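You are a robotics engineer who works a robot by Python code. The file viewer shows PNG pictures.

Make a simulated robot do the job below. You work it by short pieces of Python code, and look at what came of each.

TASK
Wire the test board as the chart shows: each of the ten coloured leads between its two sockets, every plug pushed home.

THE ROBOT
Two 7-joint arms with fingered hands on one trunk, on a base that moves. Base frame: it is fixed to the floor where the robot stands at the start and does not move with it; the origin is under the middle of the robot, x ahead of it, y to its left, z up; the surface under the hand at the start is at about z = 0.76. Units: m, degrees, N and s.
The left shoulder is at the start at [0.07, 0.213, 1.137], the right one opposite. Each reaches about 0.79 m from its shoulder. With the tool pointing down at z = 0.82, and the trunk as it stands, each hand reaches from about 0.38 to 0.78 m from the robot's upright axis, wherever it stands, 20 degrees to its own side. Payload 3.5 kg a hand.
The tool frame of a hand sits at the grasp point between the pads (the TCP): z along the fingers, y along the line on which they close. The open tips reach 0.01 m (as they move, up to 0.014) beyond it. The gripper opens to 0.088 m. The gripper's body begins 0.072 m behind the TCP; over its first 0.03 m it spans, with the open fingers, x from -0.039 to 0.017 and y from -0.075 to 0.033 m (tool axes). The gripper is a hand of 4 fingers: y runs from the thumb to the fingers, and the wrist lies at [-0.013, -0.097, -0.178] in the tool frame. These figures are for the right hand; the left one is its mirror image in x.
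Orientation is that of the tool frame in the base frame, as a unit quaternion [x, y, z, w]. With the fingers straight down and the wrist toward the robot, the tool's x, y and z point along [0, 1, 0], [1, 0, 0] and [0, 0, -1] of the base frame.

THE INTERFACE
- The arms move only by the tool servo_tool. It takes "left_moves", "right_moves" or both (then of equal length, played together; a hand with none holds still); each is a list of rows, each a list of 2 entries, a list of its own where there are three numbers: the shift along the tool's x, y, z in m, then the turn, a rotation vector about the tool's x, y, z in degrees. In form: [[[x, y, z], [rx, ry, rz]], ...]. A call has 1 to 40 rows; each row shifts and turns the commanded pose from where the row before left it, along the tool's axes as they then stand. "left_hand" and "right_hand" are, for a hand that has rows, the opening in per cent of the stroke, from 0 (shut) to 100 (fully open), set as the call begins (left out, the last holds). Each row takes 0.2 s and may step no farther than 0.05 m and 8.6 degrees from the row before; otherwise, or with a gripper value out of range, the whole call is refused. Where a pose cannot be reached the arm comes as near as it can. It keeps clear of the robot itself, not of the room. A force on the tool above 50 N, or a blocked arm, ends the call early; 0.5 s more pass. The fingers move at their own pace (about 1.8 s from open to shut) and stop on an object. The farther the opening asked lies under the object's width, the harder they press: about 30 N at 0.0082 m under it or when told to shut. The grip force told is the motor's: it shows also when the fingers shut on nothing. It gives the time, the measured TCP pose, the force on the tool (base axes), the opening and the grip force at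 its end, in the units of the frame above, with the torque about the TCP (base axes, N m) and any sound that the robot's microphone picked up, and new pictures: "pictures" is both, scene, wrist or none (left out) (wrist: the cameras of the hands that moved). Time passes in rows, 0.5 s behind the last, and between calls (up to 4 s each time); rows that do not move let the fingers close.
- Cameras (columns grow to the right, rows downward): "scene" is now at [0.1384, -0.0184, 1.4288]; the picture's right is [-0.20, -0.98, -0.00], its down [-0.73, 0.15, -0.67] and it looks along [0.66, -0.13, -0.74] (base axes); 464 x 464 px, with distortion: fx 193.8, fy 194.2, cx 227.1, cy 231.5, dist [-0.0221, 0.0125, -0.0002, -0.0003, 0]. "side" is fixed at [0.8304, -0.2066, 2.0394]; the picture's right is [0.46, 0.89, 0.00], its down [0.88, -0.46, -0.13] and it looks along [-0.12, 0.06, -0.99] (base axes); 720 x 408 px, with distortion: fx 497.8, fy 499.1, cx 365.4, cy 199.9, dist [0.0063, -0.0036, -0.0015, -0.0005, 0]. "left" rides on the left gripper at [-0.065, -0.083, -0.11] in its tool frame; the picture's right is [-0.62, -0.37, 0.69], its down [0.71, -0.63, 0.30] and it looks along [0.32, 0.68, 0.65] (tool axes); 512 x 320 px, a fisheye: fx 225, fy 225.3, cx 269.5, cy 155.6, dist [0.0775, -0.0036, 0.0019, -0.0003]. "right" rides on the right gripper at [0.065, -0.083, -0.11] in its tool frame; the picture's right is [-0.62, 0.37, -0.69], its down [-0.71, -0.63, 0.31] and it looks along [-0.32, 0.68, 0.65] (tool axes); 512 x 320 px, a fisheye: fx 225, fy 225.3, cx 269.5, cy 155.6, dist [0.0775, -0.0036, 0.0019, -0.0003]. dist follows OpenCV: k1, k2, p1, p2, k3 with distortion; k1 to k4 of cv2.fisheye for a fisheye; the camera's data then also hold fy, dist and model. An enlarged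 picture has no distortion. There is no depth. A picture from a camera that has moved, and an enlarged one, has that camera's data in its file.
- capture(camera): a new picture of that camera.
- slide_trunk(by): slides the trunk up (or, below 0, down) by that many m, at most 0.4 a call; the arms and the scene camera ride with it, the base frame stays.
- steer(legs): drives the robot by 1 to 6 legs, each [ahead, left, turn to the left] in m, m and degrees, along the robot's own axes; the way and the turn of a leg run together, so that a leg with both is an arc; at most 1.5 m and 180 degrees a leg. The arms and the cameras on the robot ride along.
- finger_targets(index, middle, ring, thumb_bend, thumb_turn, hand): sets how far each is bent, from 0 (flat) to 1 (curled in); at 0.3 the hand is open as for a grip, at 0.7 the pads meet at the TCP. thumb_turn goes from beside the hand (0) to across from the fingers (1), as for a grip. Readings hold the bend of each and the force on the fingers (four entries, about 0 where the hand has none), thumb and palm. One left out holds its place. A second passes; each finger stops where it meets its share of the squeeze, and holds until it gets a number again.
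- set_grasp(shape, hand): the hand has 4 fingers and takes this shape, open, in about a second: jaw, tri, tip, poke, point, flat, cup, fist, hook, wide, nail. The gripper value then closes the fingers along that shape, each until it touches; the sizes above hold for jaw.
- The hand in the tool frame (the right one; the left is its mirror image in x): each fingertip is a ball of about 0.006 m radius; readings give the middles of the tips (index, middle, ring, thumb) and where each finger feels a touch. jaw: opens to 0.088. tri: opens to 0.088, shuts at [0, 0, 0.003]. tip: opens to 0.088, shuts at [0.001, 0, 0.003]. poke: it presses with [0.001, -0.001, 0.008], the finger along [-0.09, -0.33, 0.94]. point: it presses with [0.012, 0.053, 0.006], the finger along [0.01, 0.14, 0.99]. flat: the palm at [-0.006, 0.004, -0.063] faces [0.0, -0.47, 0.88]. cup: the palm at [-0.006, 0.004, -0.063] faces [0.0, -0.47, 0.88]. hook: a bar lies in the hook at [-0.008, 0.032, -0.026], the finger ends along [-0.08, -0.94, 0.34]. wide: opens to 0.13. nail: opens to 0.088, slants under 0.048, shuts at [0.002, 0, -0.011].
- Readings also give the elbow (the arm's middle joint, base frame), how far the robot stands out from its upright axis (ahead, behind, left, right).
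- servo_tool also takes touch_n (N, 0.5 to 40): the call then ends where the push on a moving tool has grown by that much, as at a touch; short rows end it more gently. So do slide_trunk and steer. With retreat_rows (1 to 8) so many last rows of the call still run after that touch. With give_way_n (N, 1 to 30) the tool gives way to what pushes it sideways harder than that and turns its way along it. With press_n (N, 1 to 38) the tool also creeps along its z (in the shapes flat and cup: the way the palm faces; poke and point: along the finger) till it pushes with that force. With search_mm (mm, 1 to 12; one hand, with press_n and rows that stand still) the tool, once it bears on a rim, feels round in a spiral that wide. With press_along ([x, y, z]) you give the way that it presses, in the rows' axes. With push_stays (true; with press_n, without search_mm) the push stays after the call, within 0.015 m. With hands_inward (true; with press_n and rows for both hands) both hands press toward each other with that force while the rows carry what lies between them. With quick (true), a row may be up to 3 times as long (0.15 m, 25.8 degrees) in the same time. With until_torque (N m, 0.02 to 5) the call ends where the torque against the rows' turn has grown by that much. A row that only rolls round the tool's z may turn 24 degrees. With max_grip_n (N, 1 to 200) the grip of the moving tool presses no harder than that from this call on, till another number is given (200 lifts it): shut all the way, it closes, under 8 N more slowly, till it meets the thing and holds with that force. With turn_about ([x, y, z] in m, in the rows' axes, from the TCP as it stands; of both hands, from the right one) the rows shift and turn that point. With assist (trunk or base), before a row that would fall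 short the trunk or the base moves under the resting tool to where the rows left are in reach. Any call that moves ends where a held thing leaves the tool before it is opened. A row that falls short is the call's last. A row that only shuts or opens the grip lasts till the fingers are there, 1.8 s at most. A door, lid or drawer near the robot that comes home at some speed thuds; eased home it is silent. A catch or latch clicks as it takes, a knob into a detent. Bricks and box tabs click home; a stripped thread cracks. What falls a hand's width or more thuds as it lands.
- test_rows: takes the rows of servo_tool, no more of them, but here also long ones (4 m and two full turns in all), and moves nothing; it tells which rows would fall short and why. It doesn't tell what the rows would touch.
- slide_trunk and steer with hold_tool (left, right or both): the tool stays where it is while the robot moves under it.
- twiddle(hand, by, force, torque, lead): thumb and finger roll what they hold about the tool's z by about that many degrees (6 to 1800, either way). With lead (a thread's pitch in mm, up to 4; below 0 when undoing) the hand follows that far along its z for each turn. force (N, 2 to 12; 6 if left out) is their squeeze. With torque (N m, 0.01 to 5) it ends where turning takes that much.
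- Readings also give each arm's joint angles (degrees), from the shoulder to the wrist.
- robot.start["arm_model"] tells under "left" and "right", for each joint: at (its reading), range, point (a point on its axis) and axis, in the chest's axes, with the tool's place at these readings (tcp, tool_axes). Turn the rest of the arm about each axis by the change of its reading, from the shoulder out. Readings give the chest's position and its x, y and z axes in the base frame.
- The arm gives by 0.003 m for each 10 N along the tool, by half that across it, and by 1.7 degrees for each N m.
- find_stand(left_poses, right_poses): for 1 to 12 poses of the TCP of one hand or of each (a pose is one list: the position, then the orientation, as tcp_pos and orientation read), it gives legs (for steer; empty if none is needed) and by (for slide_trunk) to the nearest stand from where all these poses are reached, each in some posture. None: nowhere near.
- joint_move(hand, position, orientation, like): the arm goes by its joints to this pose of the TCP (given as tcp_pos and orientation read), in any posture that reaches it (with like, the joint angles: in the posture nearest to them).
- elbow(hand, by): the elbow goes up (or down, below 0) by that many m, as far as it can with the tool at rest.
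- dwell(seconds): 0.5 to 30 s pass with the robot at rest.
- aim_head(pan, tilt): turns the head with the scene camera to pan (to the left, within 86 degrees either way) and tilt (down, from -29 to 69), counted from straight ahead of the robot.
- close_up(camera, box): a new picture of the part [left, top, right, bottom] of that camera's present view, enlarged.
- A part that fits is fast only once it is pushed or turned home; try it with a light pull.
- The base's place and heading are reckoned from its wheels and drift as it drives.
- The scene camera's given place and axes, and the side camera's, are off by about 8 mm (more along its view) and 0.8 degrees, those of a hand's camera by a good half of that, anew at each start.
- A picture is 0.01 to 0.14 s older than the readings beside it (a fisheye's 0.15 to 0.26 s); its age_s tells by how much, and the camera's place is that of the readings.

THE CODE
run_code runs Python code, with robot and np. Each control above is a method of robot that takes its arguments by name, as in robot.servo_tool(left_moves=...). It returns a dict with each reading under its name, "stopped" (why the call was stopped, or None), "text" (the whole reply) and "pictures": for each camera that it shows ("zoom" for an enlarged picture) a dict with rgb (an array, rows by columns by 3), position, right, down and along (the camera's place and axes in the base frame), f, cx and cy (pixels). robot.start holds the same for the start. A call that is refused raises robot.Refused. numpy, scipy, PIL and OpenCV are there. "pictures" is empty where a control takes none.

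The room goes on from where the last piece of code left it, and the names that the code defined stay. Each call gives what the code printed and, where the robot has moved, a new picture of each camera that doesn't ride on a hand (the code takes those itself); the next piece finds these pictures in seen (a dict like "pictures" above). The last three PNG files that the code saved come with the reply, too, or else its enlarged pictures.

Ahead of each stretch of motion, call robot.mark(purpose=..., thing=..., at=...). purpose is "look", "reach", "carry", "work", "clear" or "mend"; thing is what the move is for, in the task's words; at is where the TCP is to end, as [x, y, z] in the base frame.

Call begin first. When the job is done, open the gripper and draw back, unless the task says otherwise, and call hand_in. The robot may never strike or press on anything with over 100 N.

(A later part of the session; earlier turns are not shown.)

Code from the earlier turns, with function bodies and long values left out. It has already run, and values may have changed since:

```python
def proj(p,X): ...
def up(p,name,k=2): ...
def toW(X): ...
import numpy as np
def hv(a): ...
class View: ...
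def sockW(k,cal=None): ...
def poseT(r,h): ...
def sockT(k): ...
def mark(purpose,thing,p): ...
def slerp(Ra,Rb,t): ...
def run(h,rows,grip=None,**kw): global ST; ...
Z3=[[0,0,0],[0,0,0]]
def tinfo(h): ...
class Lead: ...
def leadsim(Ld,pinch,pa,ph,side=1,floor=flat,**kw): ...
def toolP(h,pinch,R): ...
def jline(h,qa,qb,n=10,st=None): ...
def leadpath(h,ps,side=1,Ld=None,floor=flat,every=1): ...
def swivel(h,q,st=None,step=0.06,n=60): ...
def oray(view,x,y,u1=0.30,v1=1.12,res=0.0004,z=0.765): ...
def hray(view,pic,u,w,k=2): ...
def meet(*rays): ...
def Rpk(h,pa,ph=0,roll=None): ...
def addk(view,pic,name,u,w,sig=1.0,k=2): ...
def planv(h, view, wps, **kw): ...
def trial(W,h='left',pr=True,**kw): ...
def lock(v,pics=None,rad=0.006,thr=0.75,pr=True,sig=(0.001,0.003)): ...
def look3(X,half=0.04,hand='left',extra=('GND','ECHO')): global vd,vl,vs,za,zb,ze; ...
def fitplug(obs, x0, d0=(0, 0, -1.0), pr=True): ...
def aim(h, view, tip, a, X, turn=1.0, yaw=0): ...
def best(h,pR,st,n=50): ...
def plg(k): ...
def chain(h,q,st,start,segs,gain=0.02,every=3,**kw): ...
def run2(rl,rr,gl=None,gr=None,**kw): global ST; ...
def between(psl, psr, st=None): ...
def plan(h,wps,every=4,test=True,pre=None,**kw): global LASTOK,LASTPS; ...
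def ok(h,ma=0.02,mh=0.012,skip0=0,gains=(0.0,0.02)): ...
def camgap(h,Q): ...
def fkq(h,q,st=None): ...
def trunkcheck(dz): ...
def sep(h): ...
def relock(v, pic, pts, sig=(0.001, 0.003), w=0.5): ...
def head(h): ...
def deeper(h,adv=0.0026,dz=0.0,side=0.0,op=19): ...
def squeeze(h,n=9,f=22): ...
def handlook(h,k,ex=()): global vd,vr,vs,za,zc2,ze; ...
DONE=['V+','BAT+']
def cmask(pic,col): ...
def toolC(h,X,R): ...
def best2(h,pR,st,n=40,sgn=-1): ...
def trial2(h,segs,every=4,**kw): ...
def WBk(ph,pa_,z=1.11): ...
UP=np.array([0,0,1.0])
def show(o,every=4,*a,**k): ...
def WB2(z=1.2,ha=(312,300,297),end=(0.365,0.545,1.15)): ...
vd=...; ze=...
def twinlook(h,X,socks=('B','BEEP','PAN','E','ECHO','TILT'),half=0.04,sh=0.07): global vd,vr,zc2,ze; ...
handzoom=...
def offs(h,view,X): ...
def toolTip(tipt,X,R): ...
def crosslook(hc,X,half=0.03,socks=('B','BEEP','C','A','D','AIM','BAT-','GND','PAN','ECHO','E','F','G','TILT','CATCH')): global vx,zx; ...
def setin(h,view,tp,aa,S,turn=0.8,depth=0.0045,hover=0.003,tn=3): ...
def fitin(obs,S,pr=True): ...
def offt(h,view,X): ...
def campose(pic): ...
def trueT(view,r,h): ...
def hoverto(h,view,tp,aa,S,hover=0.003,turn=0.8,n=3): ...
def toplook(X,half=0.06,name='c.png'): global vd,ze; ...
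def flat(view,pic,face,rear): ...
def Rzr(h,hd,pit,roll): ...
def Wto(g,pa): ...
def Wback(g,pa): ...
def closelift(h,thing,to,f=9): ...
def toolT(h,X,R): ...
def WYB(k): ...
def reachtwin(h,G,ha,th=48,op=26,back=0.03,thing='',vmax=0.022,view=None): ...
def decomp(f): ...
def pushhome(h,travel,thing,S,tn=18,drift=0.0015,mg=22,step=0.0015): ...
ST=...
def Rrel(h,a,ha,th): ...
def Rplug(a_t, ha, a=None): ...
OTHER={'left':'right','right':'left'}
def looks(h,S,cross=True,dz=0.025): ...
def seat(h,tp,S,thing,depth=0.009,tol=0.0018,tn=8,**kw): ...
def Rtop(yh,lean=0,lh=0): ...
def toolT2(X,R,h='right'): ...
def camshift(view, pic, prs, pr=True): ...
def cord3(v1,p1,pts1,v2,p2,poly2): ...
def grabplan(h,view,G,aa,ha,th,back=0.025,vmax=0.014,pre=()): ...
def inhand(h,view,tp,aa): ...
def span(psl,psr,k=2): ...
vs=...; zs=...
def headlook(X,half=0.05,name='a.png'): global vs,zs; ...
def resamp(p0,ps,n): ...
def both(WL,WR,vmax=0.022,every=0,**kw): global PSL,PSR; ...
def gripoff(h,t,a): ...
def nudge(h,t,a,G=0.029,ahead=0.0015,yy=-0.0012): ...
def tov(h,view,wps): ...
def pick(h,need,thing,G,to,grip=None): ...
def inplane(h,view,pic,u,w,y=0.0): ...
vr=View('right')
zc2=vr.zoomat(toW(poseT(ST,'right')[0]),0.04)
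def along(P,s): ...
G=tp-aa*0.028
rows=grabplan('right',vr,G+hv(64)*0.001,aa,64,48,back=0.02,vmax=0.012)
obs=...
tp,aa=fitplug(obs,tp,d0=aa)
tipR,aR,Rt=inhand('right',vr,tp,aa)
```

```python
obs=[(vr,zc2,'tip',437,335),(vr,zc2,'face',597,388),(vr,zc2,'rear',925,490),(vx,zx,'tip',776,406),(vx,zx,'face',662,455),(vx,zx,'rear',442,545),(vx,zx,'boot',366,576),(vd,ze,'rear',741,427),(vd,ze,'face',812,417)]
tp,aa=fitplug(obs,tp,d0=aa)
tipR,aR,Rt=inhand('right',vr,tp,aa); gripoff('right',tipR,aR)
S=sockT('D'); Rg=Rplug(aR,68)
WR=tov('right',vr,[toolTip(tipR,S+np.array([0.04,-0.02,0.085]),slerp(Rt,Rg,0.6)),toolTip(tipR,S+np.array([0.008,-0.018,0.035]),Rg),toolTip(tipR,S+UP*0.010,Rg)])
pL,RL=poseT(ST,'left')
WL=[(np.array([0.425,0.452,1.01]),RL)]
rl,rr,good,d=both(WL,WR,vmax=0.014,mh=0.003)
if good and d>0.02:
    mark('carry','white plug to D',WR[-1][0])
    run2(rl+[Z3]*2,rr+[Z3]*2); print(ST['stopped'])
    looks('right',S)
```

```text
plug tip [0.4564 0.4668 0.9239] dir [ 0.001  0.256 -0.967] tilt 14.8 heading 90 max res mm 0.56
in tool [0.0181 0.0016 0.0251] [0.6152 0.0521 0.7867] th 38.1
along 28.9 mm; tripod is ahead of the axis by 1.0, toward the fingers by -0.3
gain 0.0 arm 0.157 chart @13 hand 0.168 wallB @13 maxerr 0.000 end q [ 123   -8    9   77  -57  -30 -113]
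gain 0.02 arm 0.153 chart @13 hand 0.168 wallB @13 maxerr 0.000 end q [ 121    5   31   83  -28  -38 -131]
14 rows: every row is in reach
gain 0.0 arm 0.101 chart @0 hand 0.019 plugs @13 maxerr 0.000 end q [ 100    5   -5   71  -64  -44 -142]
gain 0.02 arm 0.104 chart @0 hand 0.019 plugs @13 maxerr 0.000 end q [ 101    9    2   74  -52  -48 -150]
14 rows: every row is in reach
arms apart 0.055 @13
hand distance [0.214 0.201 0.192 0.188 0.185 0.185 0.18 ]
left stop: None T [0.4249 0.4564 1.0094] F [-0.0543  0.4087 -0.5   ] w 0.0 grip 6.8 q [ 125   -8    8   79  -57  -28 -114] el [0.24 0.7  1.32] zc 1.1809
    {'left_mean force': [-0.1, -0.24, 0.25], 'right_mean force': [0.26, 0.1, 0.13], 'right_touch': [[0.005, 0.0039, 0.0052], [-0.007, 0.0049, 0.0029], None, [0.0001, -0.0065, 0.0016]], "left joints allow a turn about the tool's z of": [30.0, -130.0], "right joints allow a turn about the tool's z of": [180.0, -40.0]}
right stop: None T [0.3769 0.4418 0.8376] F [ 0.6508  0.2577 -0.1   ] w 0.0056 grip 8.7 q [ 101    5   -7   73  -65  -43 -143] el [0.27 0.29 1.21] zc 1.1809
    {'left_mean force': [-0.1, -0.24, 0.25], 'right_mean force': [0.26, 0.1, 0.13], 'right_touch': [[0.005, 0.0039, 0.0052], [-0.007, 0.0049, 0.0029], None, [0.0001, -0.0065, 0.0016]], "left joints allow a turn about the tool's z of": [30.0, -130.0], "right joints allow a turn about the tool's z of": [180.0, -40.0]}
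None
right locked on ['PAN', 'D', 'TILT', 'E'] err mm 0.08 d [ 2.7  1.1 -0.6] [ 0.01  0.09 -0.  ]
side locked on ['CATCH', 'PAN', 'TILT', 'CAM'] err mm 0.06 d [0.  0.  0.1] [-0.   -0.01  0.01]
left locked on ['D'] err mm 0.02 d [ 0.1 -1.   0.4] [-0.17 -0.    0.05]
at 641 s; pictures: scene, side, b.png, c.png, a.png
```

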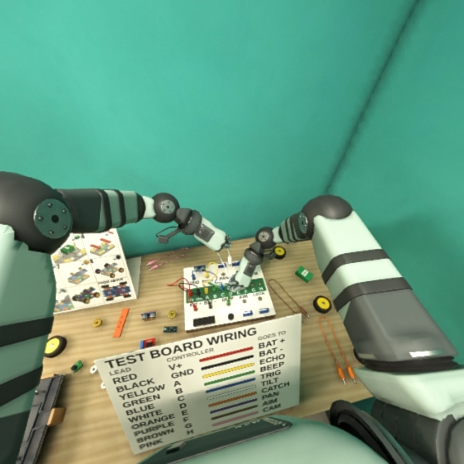

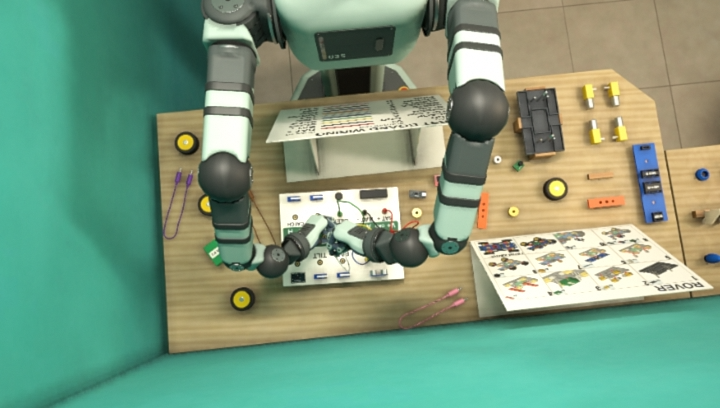

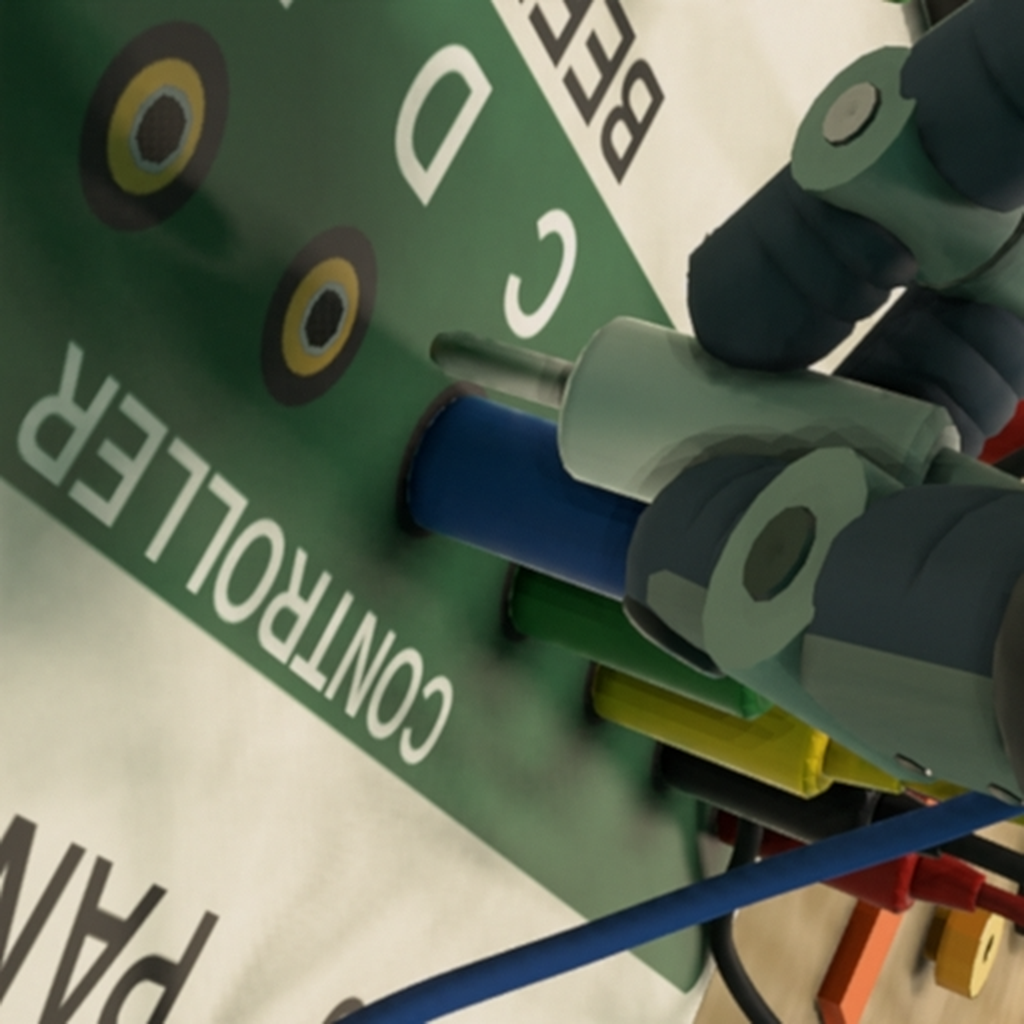

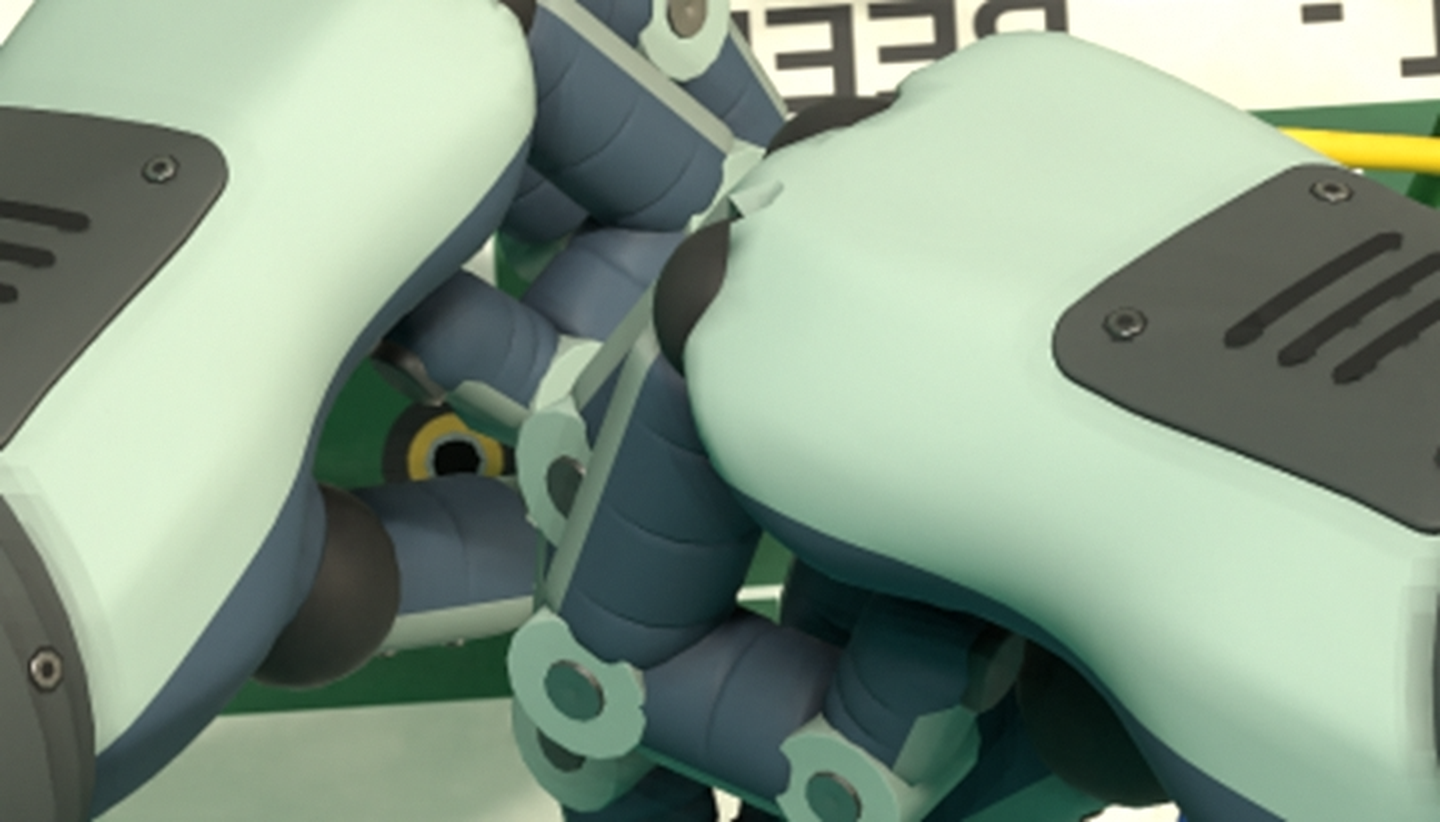

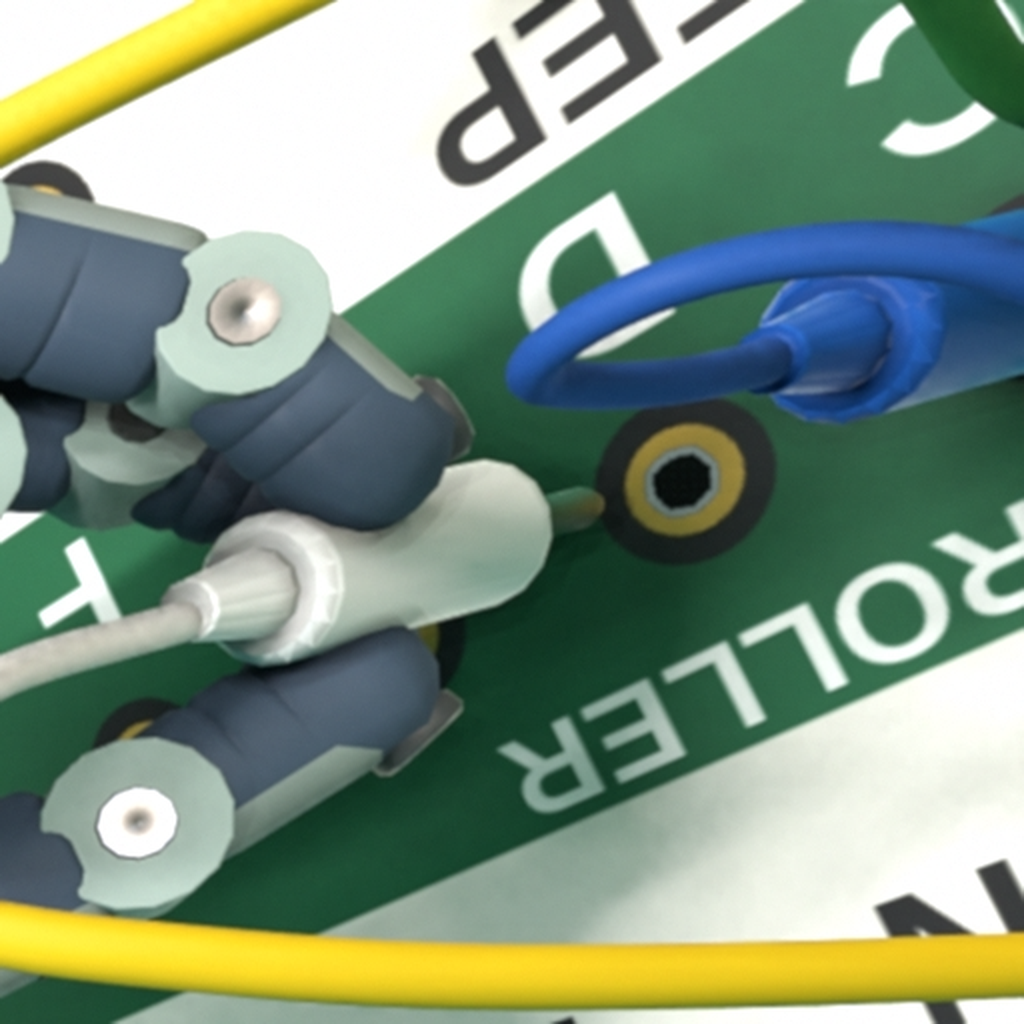

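```python
obs=[(vr,zc2,'tip',431,347),(vr,zc2,'face',593,394),(vr,zc2,'rear',922,490),(vx,zx,'tip',604,503),(vx,zx,'face',478,534),(vx,zx,'rear',270,587),(vx,zx,'boot',190,610)]
tp,aa=fitplug(obs,S+UP*0.01); print((tp-S)*1000)
rows=hoverto('right',vr,tp,aa,S,hover=0.003)
run('right',rows+[Z3]*2)
def looks2(h,S,dz=0.025):
    global vr,zc2
    vr=View(h); f=vr.fix(vr.full)
    for k in ('C','D','E','F','G','H','PAN','TILT','CAM','AIM','CATCH'):
        if k in DONE: continue
        px=np.ravel(proj(f,sockW(k)))
        if 15<px[0]<497 and 15<px[1]<305: vr.zoomat(sockW(k),0.025)
    zc2=vr.zoomat(toW(S+UP*(dz+0.005)),0.04); lock(vr); up(zc2,'b.png',2)
    crosslook(OTHER[h],S+UP*dz,0.035)
looks2('right',S)
```

```text
plug tip [0.3792 0.4443 0.8078] dir [ 0.033  0.023 -0.999] tilt 2.3 heading 34 max res mm 0.47
[-0.1658 -0.6887 10.2962]
move [ 1.   1.2 -7.2]
right stop: None T [0.3779 0.4428 0.8305] F [0.2421 0.2034 0.    ] w 0.0056 grip 8.4 q [  99    5   -6   70  -64  -45 -141] el [0.27 0.29 1.2 ] zc 1.1809
    {'left_mean force': [-0.08, -0.08, -0.15], 'right_mean force': [0.22, 0.22, -0.13], 'right_touch': [[0.0053, 0.0045, 0.0057], [-0.0063, 0.0053, 0.0028], None, [0.0001, -0.0064, 0.0016]], "right joints allow a turn about the tool's z of": [180.0, -40.0]}
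right locked on ['F', 'G', 'H', 'PAN', 'E', 'TILT', 'CAM', 'AIM', 'CATCH'] err mm 0.07 d [1.1 1.3 1.1] [-0.02  0.19 -0.1 ]
left locked on ['D'] err mm 0.02 d [ 0.1 -1.2  0.5] [-0.19  0.01  0.06]
at 642 s; pictures: scene, side, b.png, a.png
```

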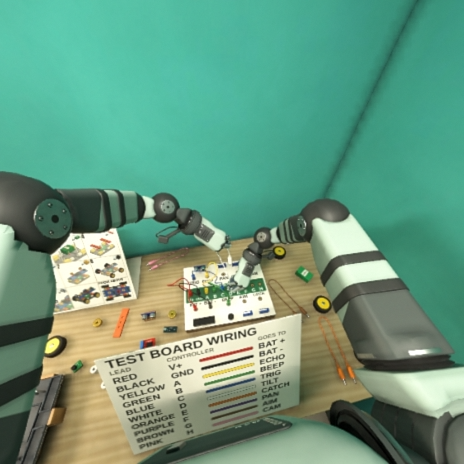

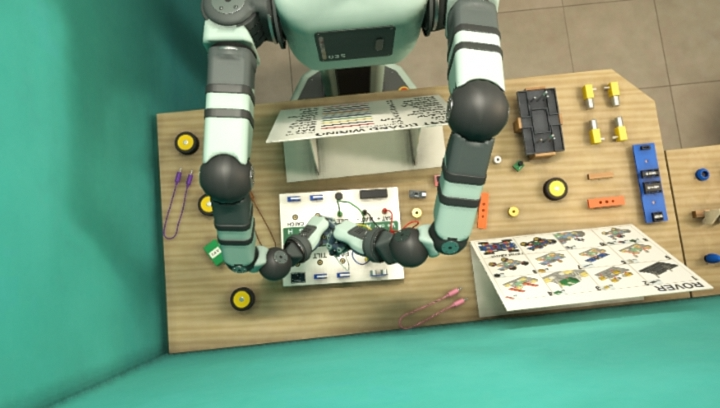

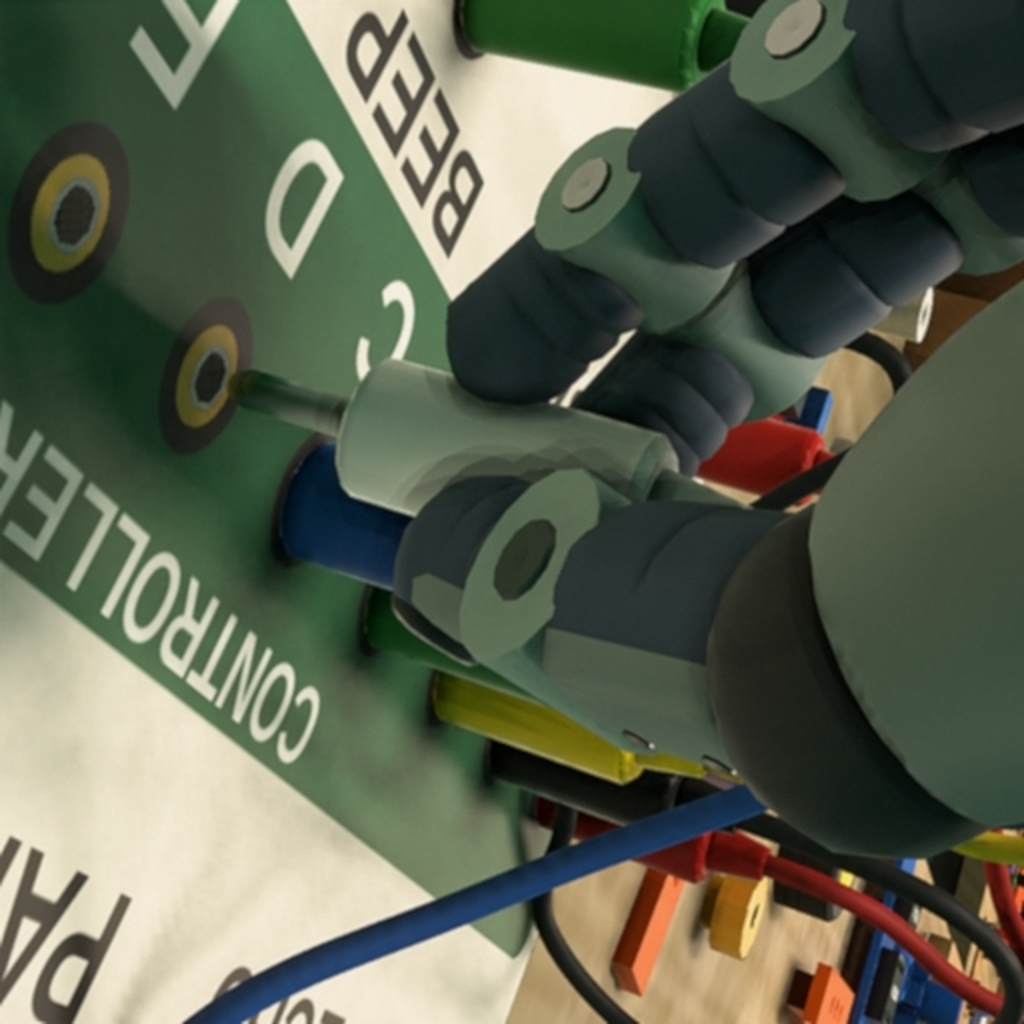

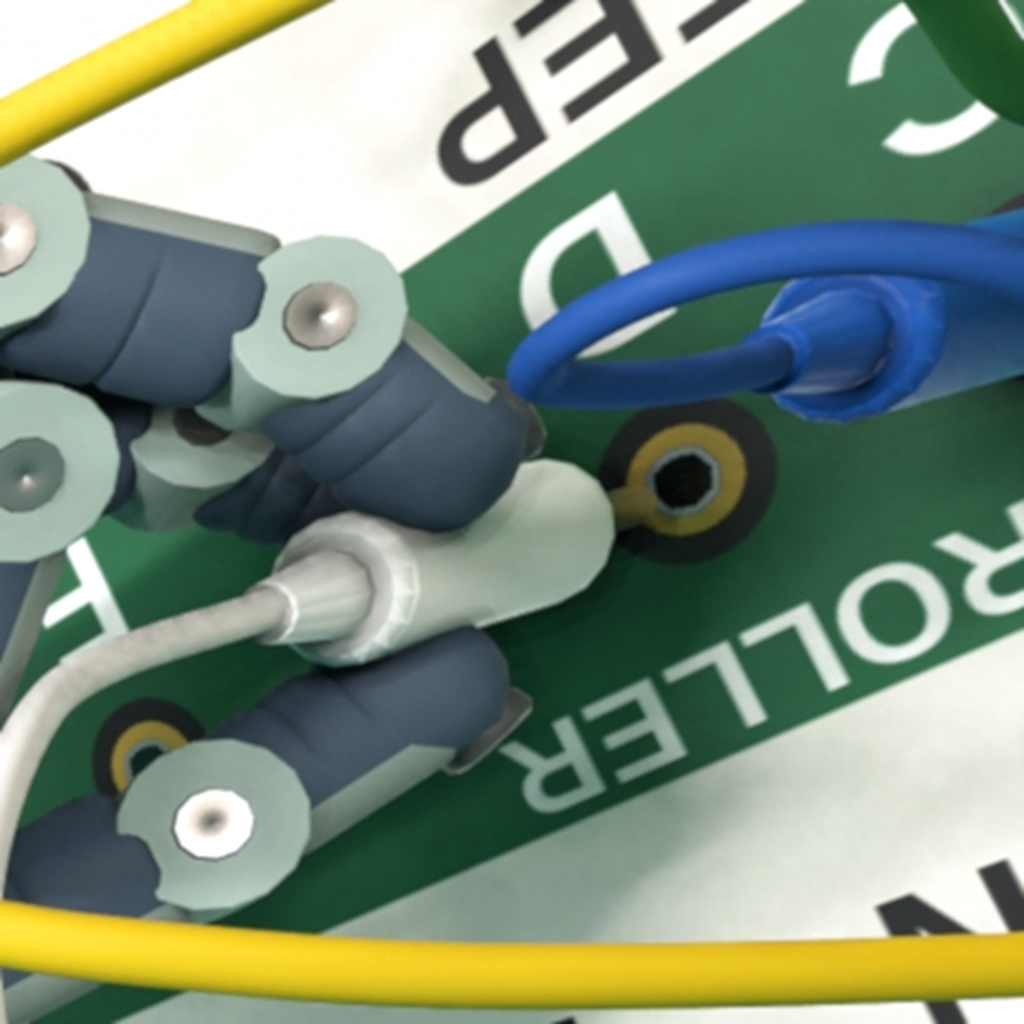

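```python
relock(vr,zc2,{'D':(206,374)})
obs=[(vr,zc2,'tip',231,385),(vr,zc2,'face',366,427),(vr,zc2,'rear',645,505),(vx,zx,'tip',660,502),(vx,zx,'face',541,534),(vx,zx,'rear',345,588),(vx,zx,'boot',268,612)]
tp,aa=fitplug(obs,S+UP*0.003); print((tp-S)*1000)
if seat('right',tp,S,'white plug in D',depth=0.010,tol=0.0022):
    print(ST['stopped']); looks2('right',S)
```

```text
relock right [1.1 1.2 1.1] [ 0.02  0.18 -0.11] {'D': [1.1, 1.4]}
plug tip [0.3803 0.4439 0.8009] dir [ 0.01   0.005 -1.   ] tilt 0.6 heading 25 max res mm 0.45
[ 0.8736 -1.1505  3.4119]
offset mm [-0.9  1.2 -3.4]
right stop: None T [0.377  0.4424 0.8194] F [ 0.0892 -1.0402  6.    ] w 0.0057 grip 8.6 q [  97    5   -5   68  -64  -45 -141] el [0.27 0.29 1.19] zc 1.1787
    {'right_touch': [[0.0054, 0.0033, 0.0048], [-0.0066, 0.0043, 0.003], None, [0.0, -0.0065, 0.0017]], "right joints allow a turn about the tool's z of": [180.0, -40.0]}
  pinch [0.3781 0.4445 0.8162] ff [2.6, 7.0, 0.2, 0.0, 9.0, 0.1] tips [0.0071, 0.0073, 0.0028] [-0.0006, -0.0096, 0.0018] touch [[0.0054, 0.0033, 0.0048], [-0.0066, 0.0043, 0.003], None, [0.0, -0.0065, 0.0017]] depth [0.0072, -0.0014, None, 0.0011]
None
right locked on ['F', 'G', 'H', 'PAN', 'TILT', 'CAM', 'AIM', 'CATCH', 'E'] err mm 0.06 d [2.  0.8 0.4] [-0.12  0.13 -0.08]
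left no sockets
at 644 s; pictures: scene, side, b.png, a.png
```

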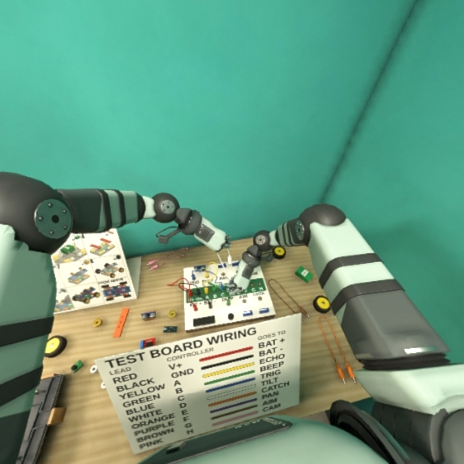

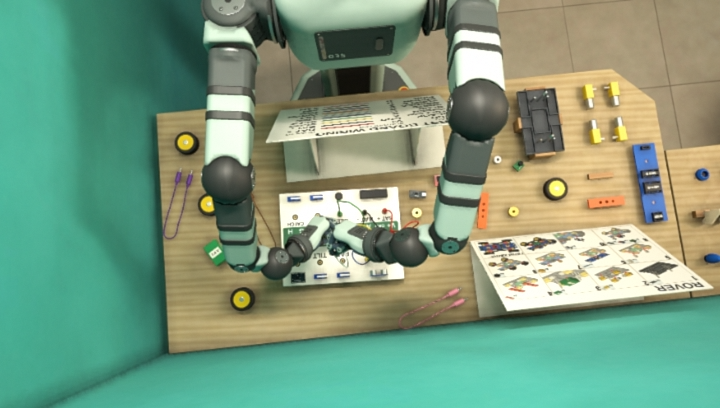

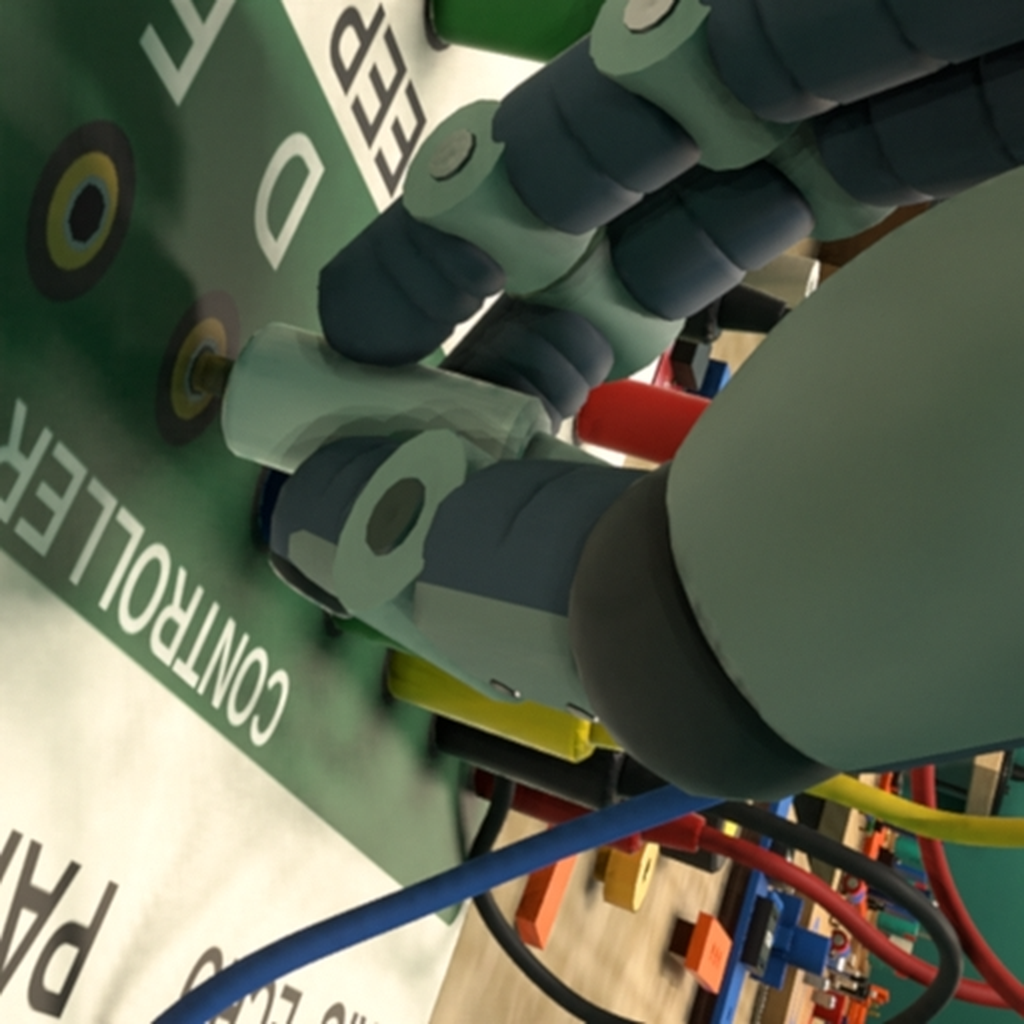

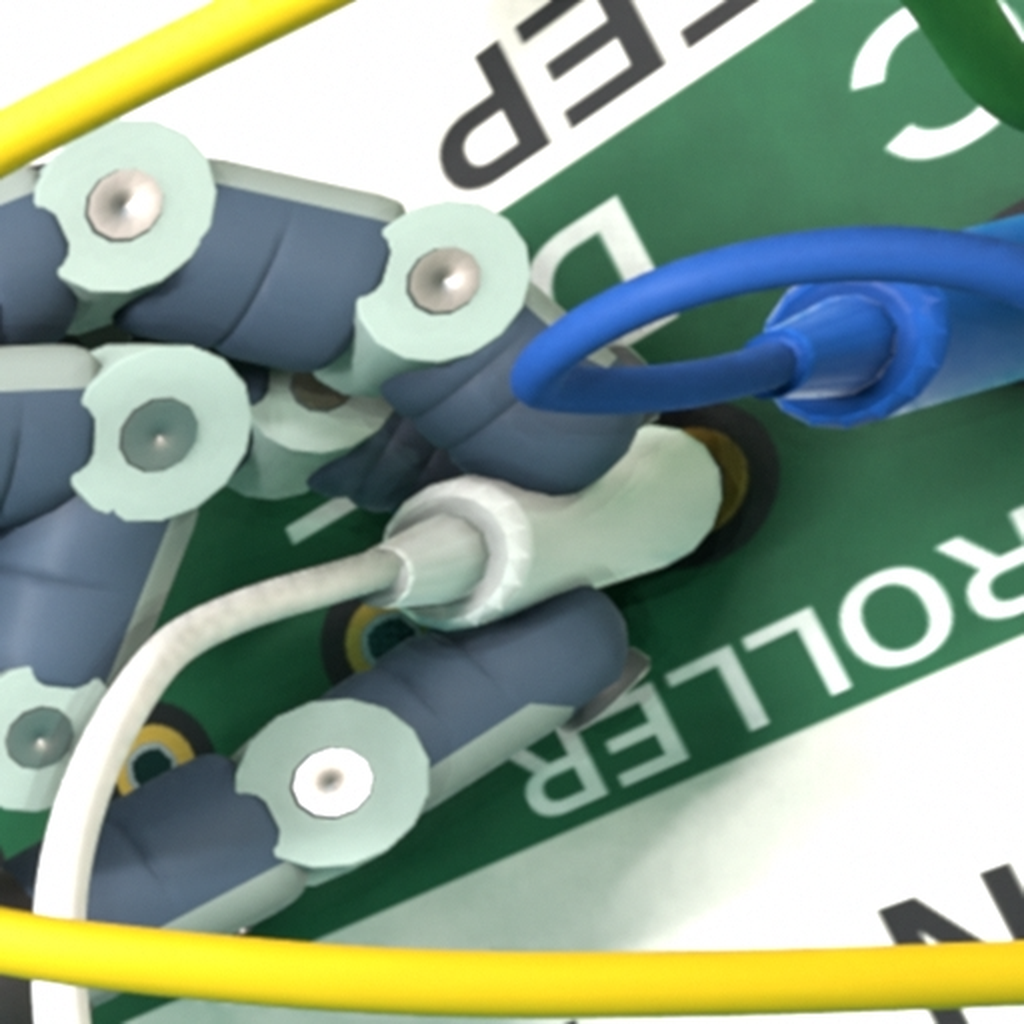

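```python
pushhome('right',0.0105,'white plug in D',S,tn=13,drift=0.0005,mg=14)
looks2('right',S,0.015); headlook(np.array([0.41,0.44,0.91]),0.12,'c.png')
```

```text
right stop: None T [0.3769 0.4414 0.8125] F [ 0.3875 -0.707  14.    ] w 0.0048 grip 14.1 q [  95    6   -5   66  -64  -45 -141] el [0.28 0.29 1.18] zc 1.18
    {'right_touch': [[0.0051, 0.0041, 0.0033], [-0.0065, 0.0035, 0.0014], None, [-0.0007, -0.0063, 0.0016]], "right joints allow a turn about the tool's z of": [190.0, -40.0], 'heard': 'snap'}
HEARD snap
  pinch [0.378  0.4435 0.8093] ff [6.1, 11.6, 0.0, 0.0, 14.4, 0.0] tips [0.0057, 0.0065, 0.0029] [-0.0018, -0.0099, 0.0023] touch [[0.0051, 0.0041, 0.0033], [-0.0065, 0.0035, 0.0014], None, [-0.0007, -0.0063, 0.0016]] depth [0.0058, -0.0027, None, 0.0006]
right locked on ['F', 'G', 'H', 'PAN', 'TILT', 'CAM', 'AIM', 'CATCH'] err mm 0.05 d [ 2.4  1.9 -0.2] [-0.15  0.08 -0.12]
left no sockets
scene locked on ['G', 'AIM', 'CATCH', 'H', 'PAN'] err mm 0.14 d [-0.1  0.   0.1] [-0.  0.  0.]
at 646 s; pictures: scene, side, b.png, a.png, c.png
```

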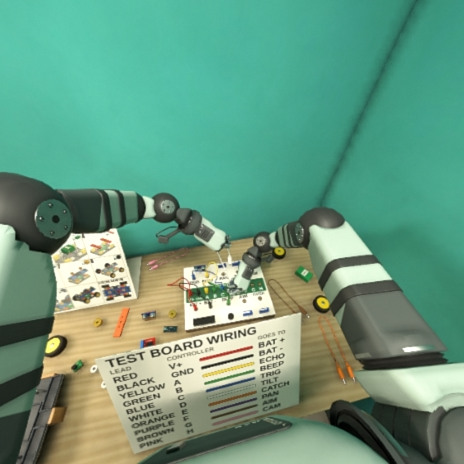

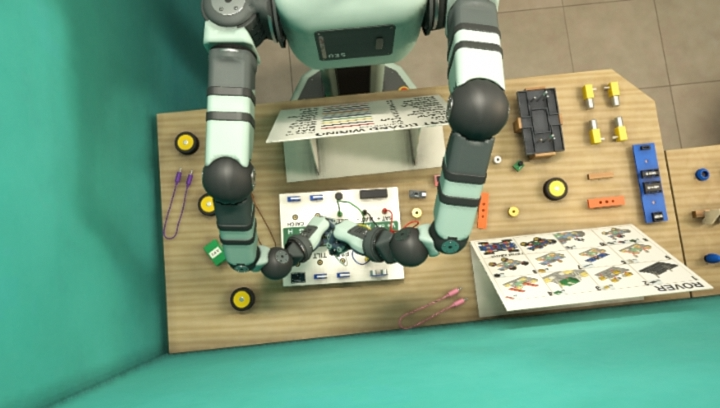

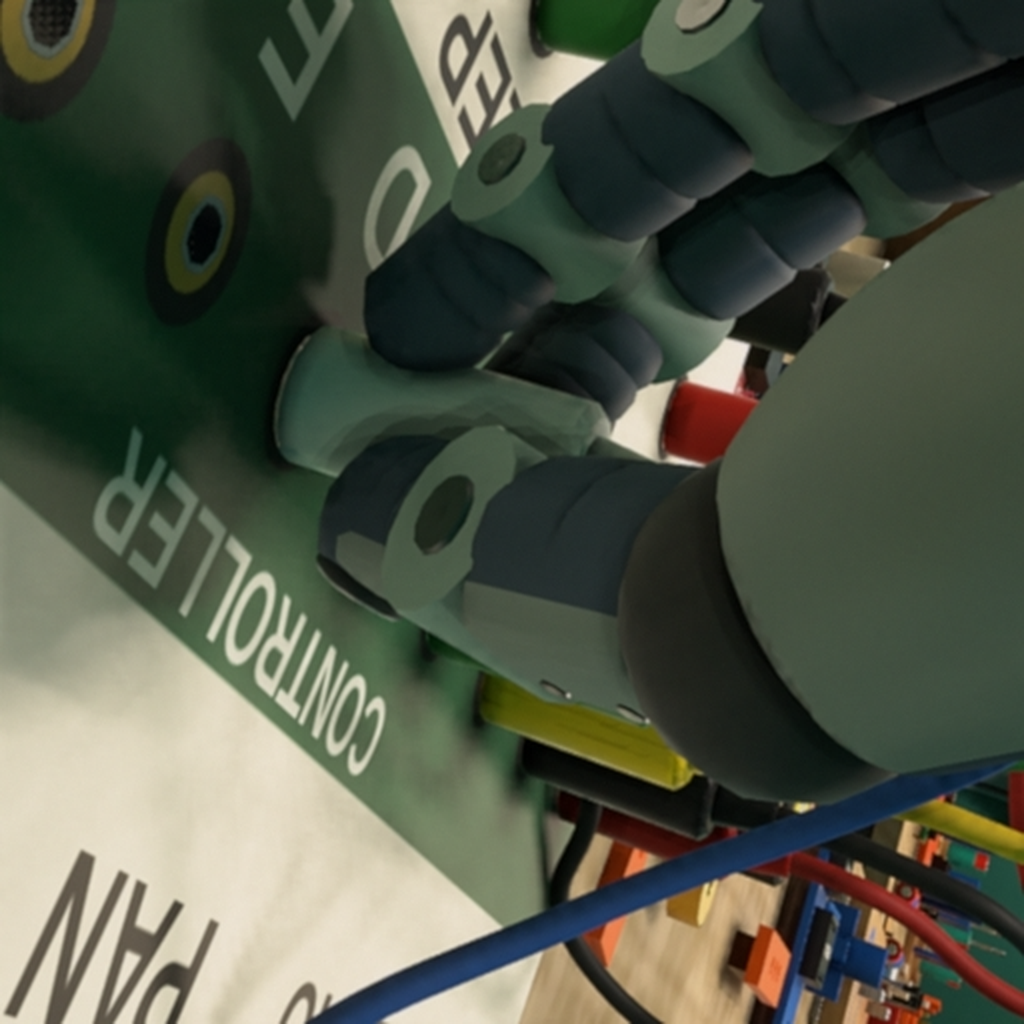

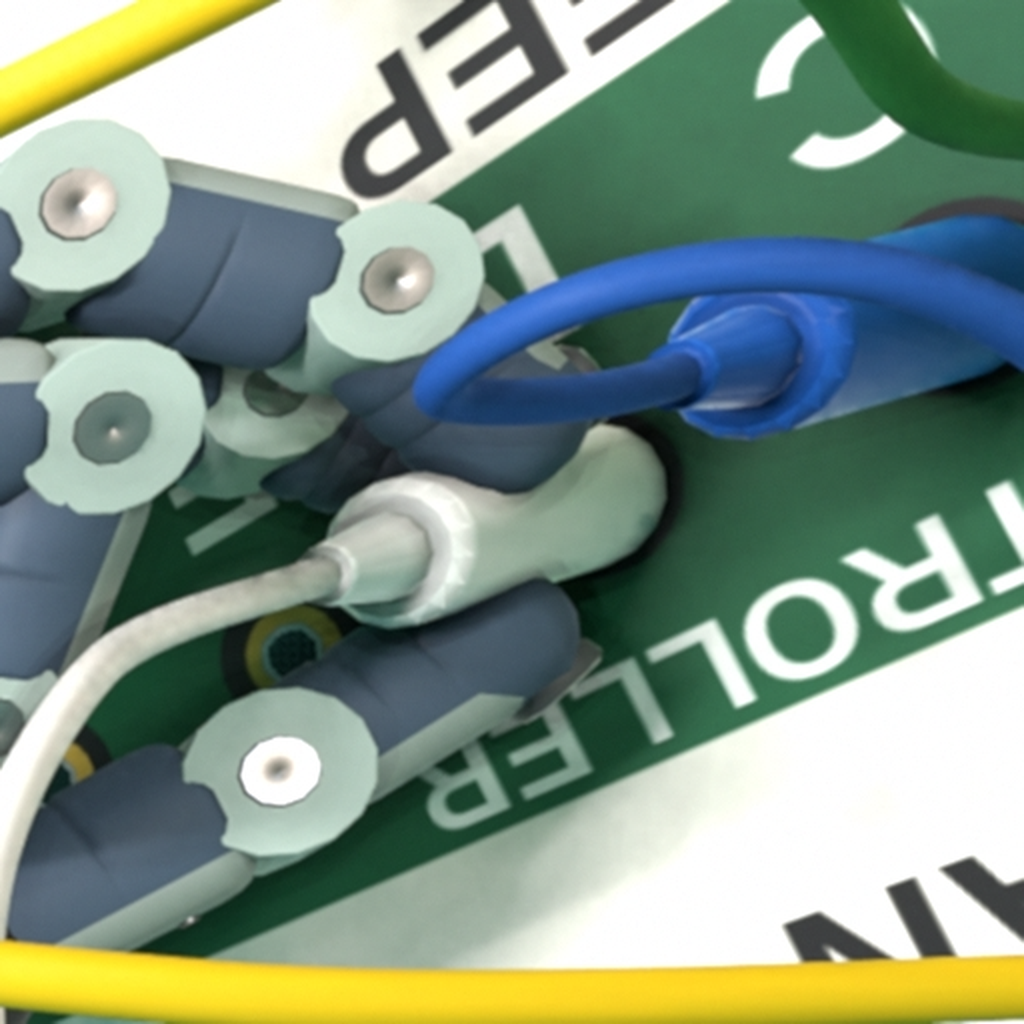

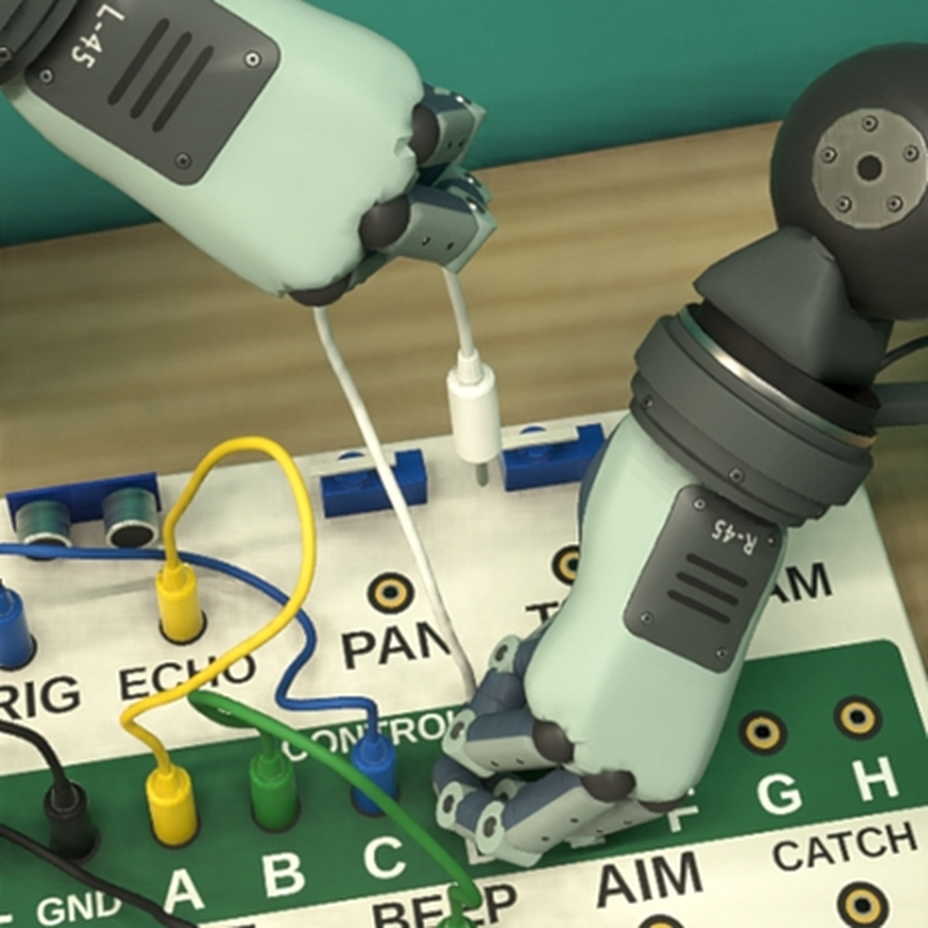

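```python
DONE.append('D')
X=np.array([0.415,0.447,0.93])
crosslook('left',X,0.04); up(zx,'b.png',2); headlook(X,0.04)
```

```text
left no sockets
scene locked on ['G', 'H', 'AIM', 'CATCH', 'PAN'] err mm 0.02 d [-0. -0.  0.] [-0.    0.01 -0.02]
at 646 s; pictures: b.png, a.png
```

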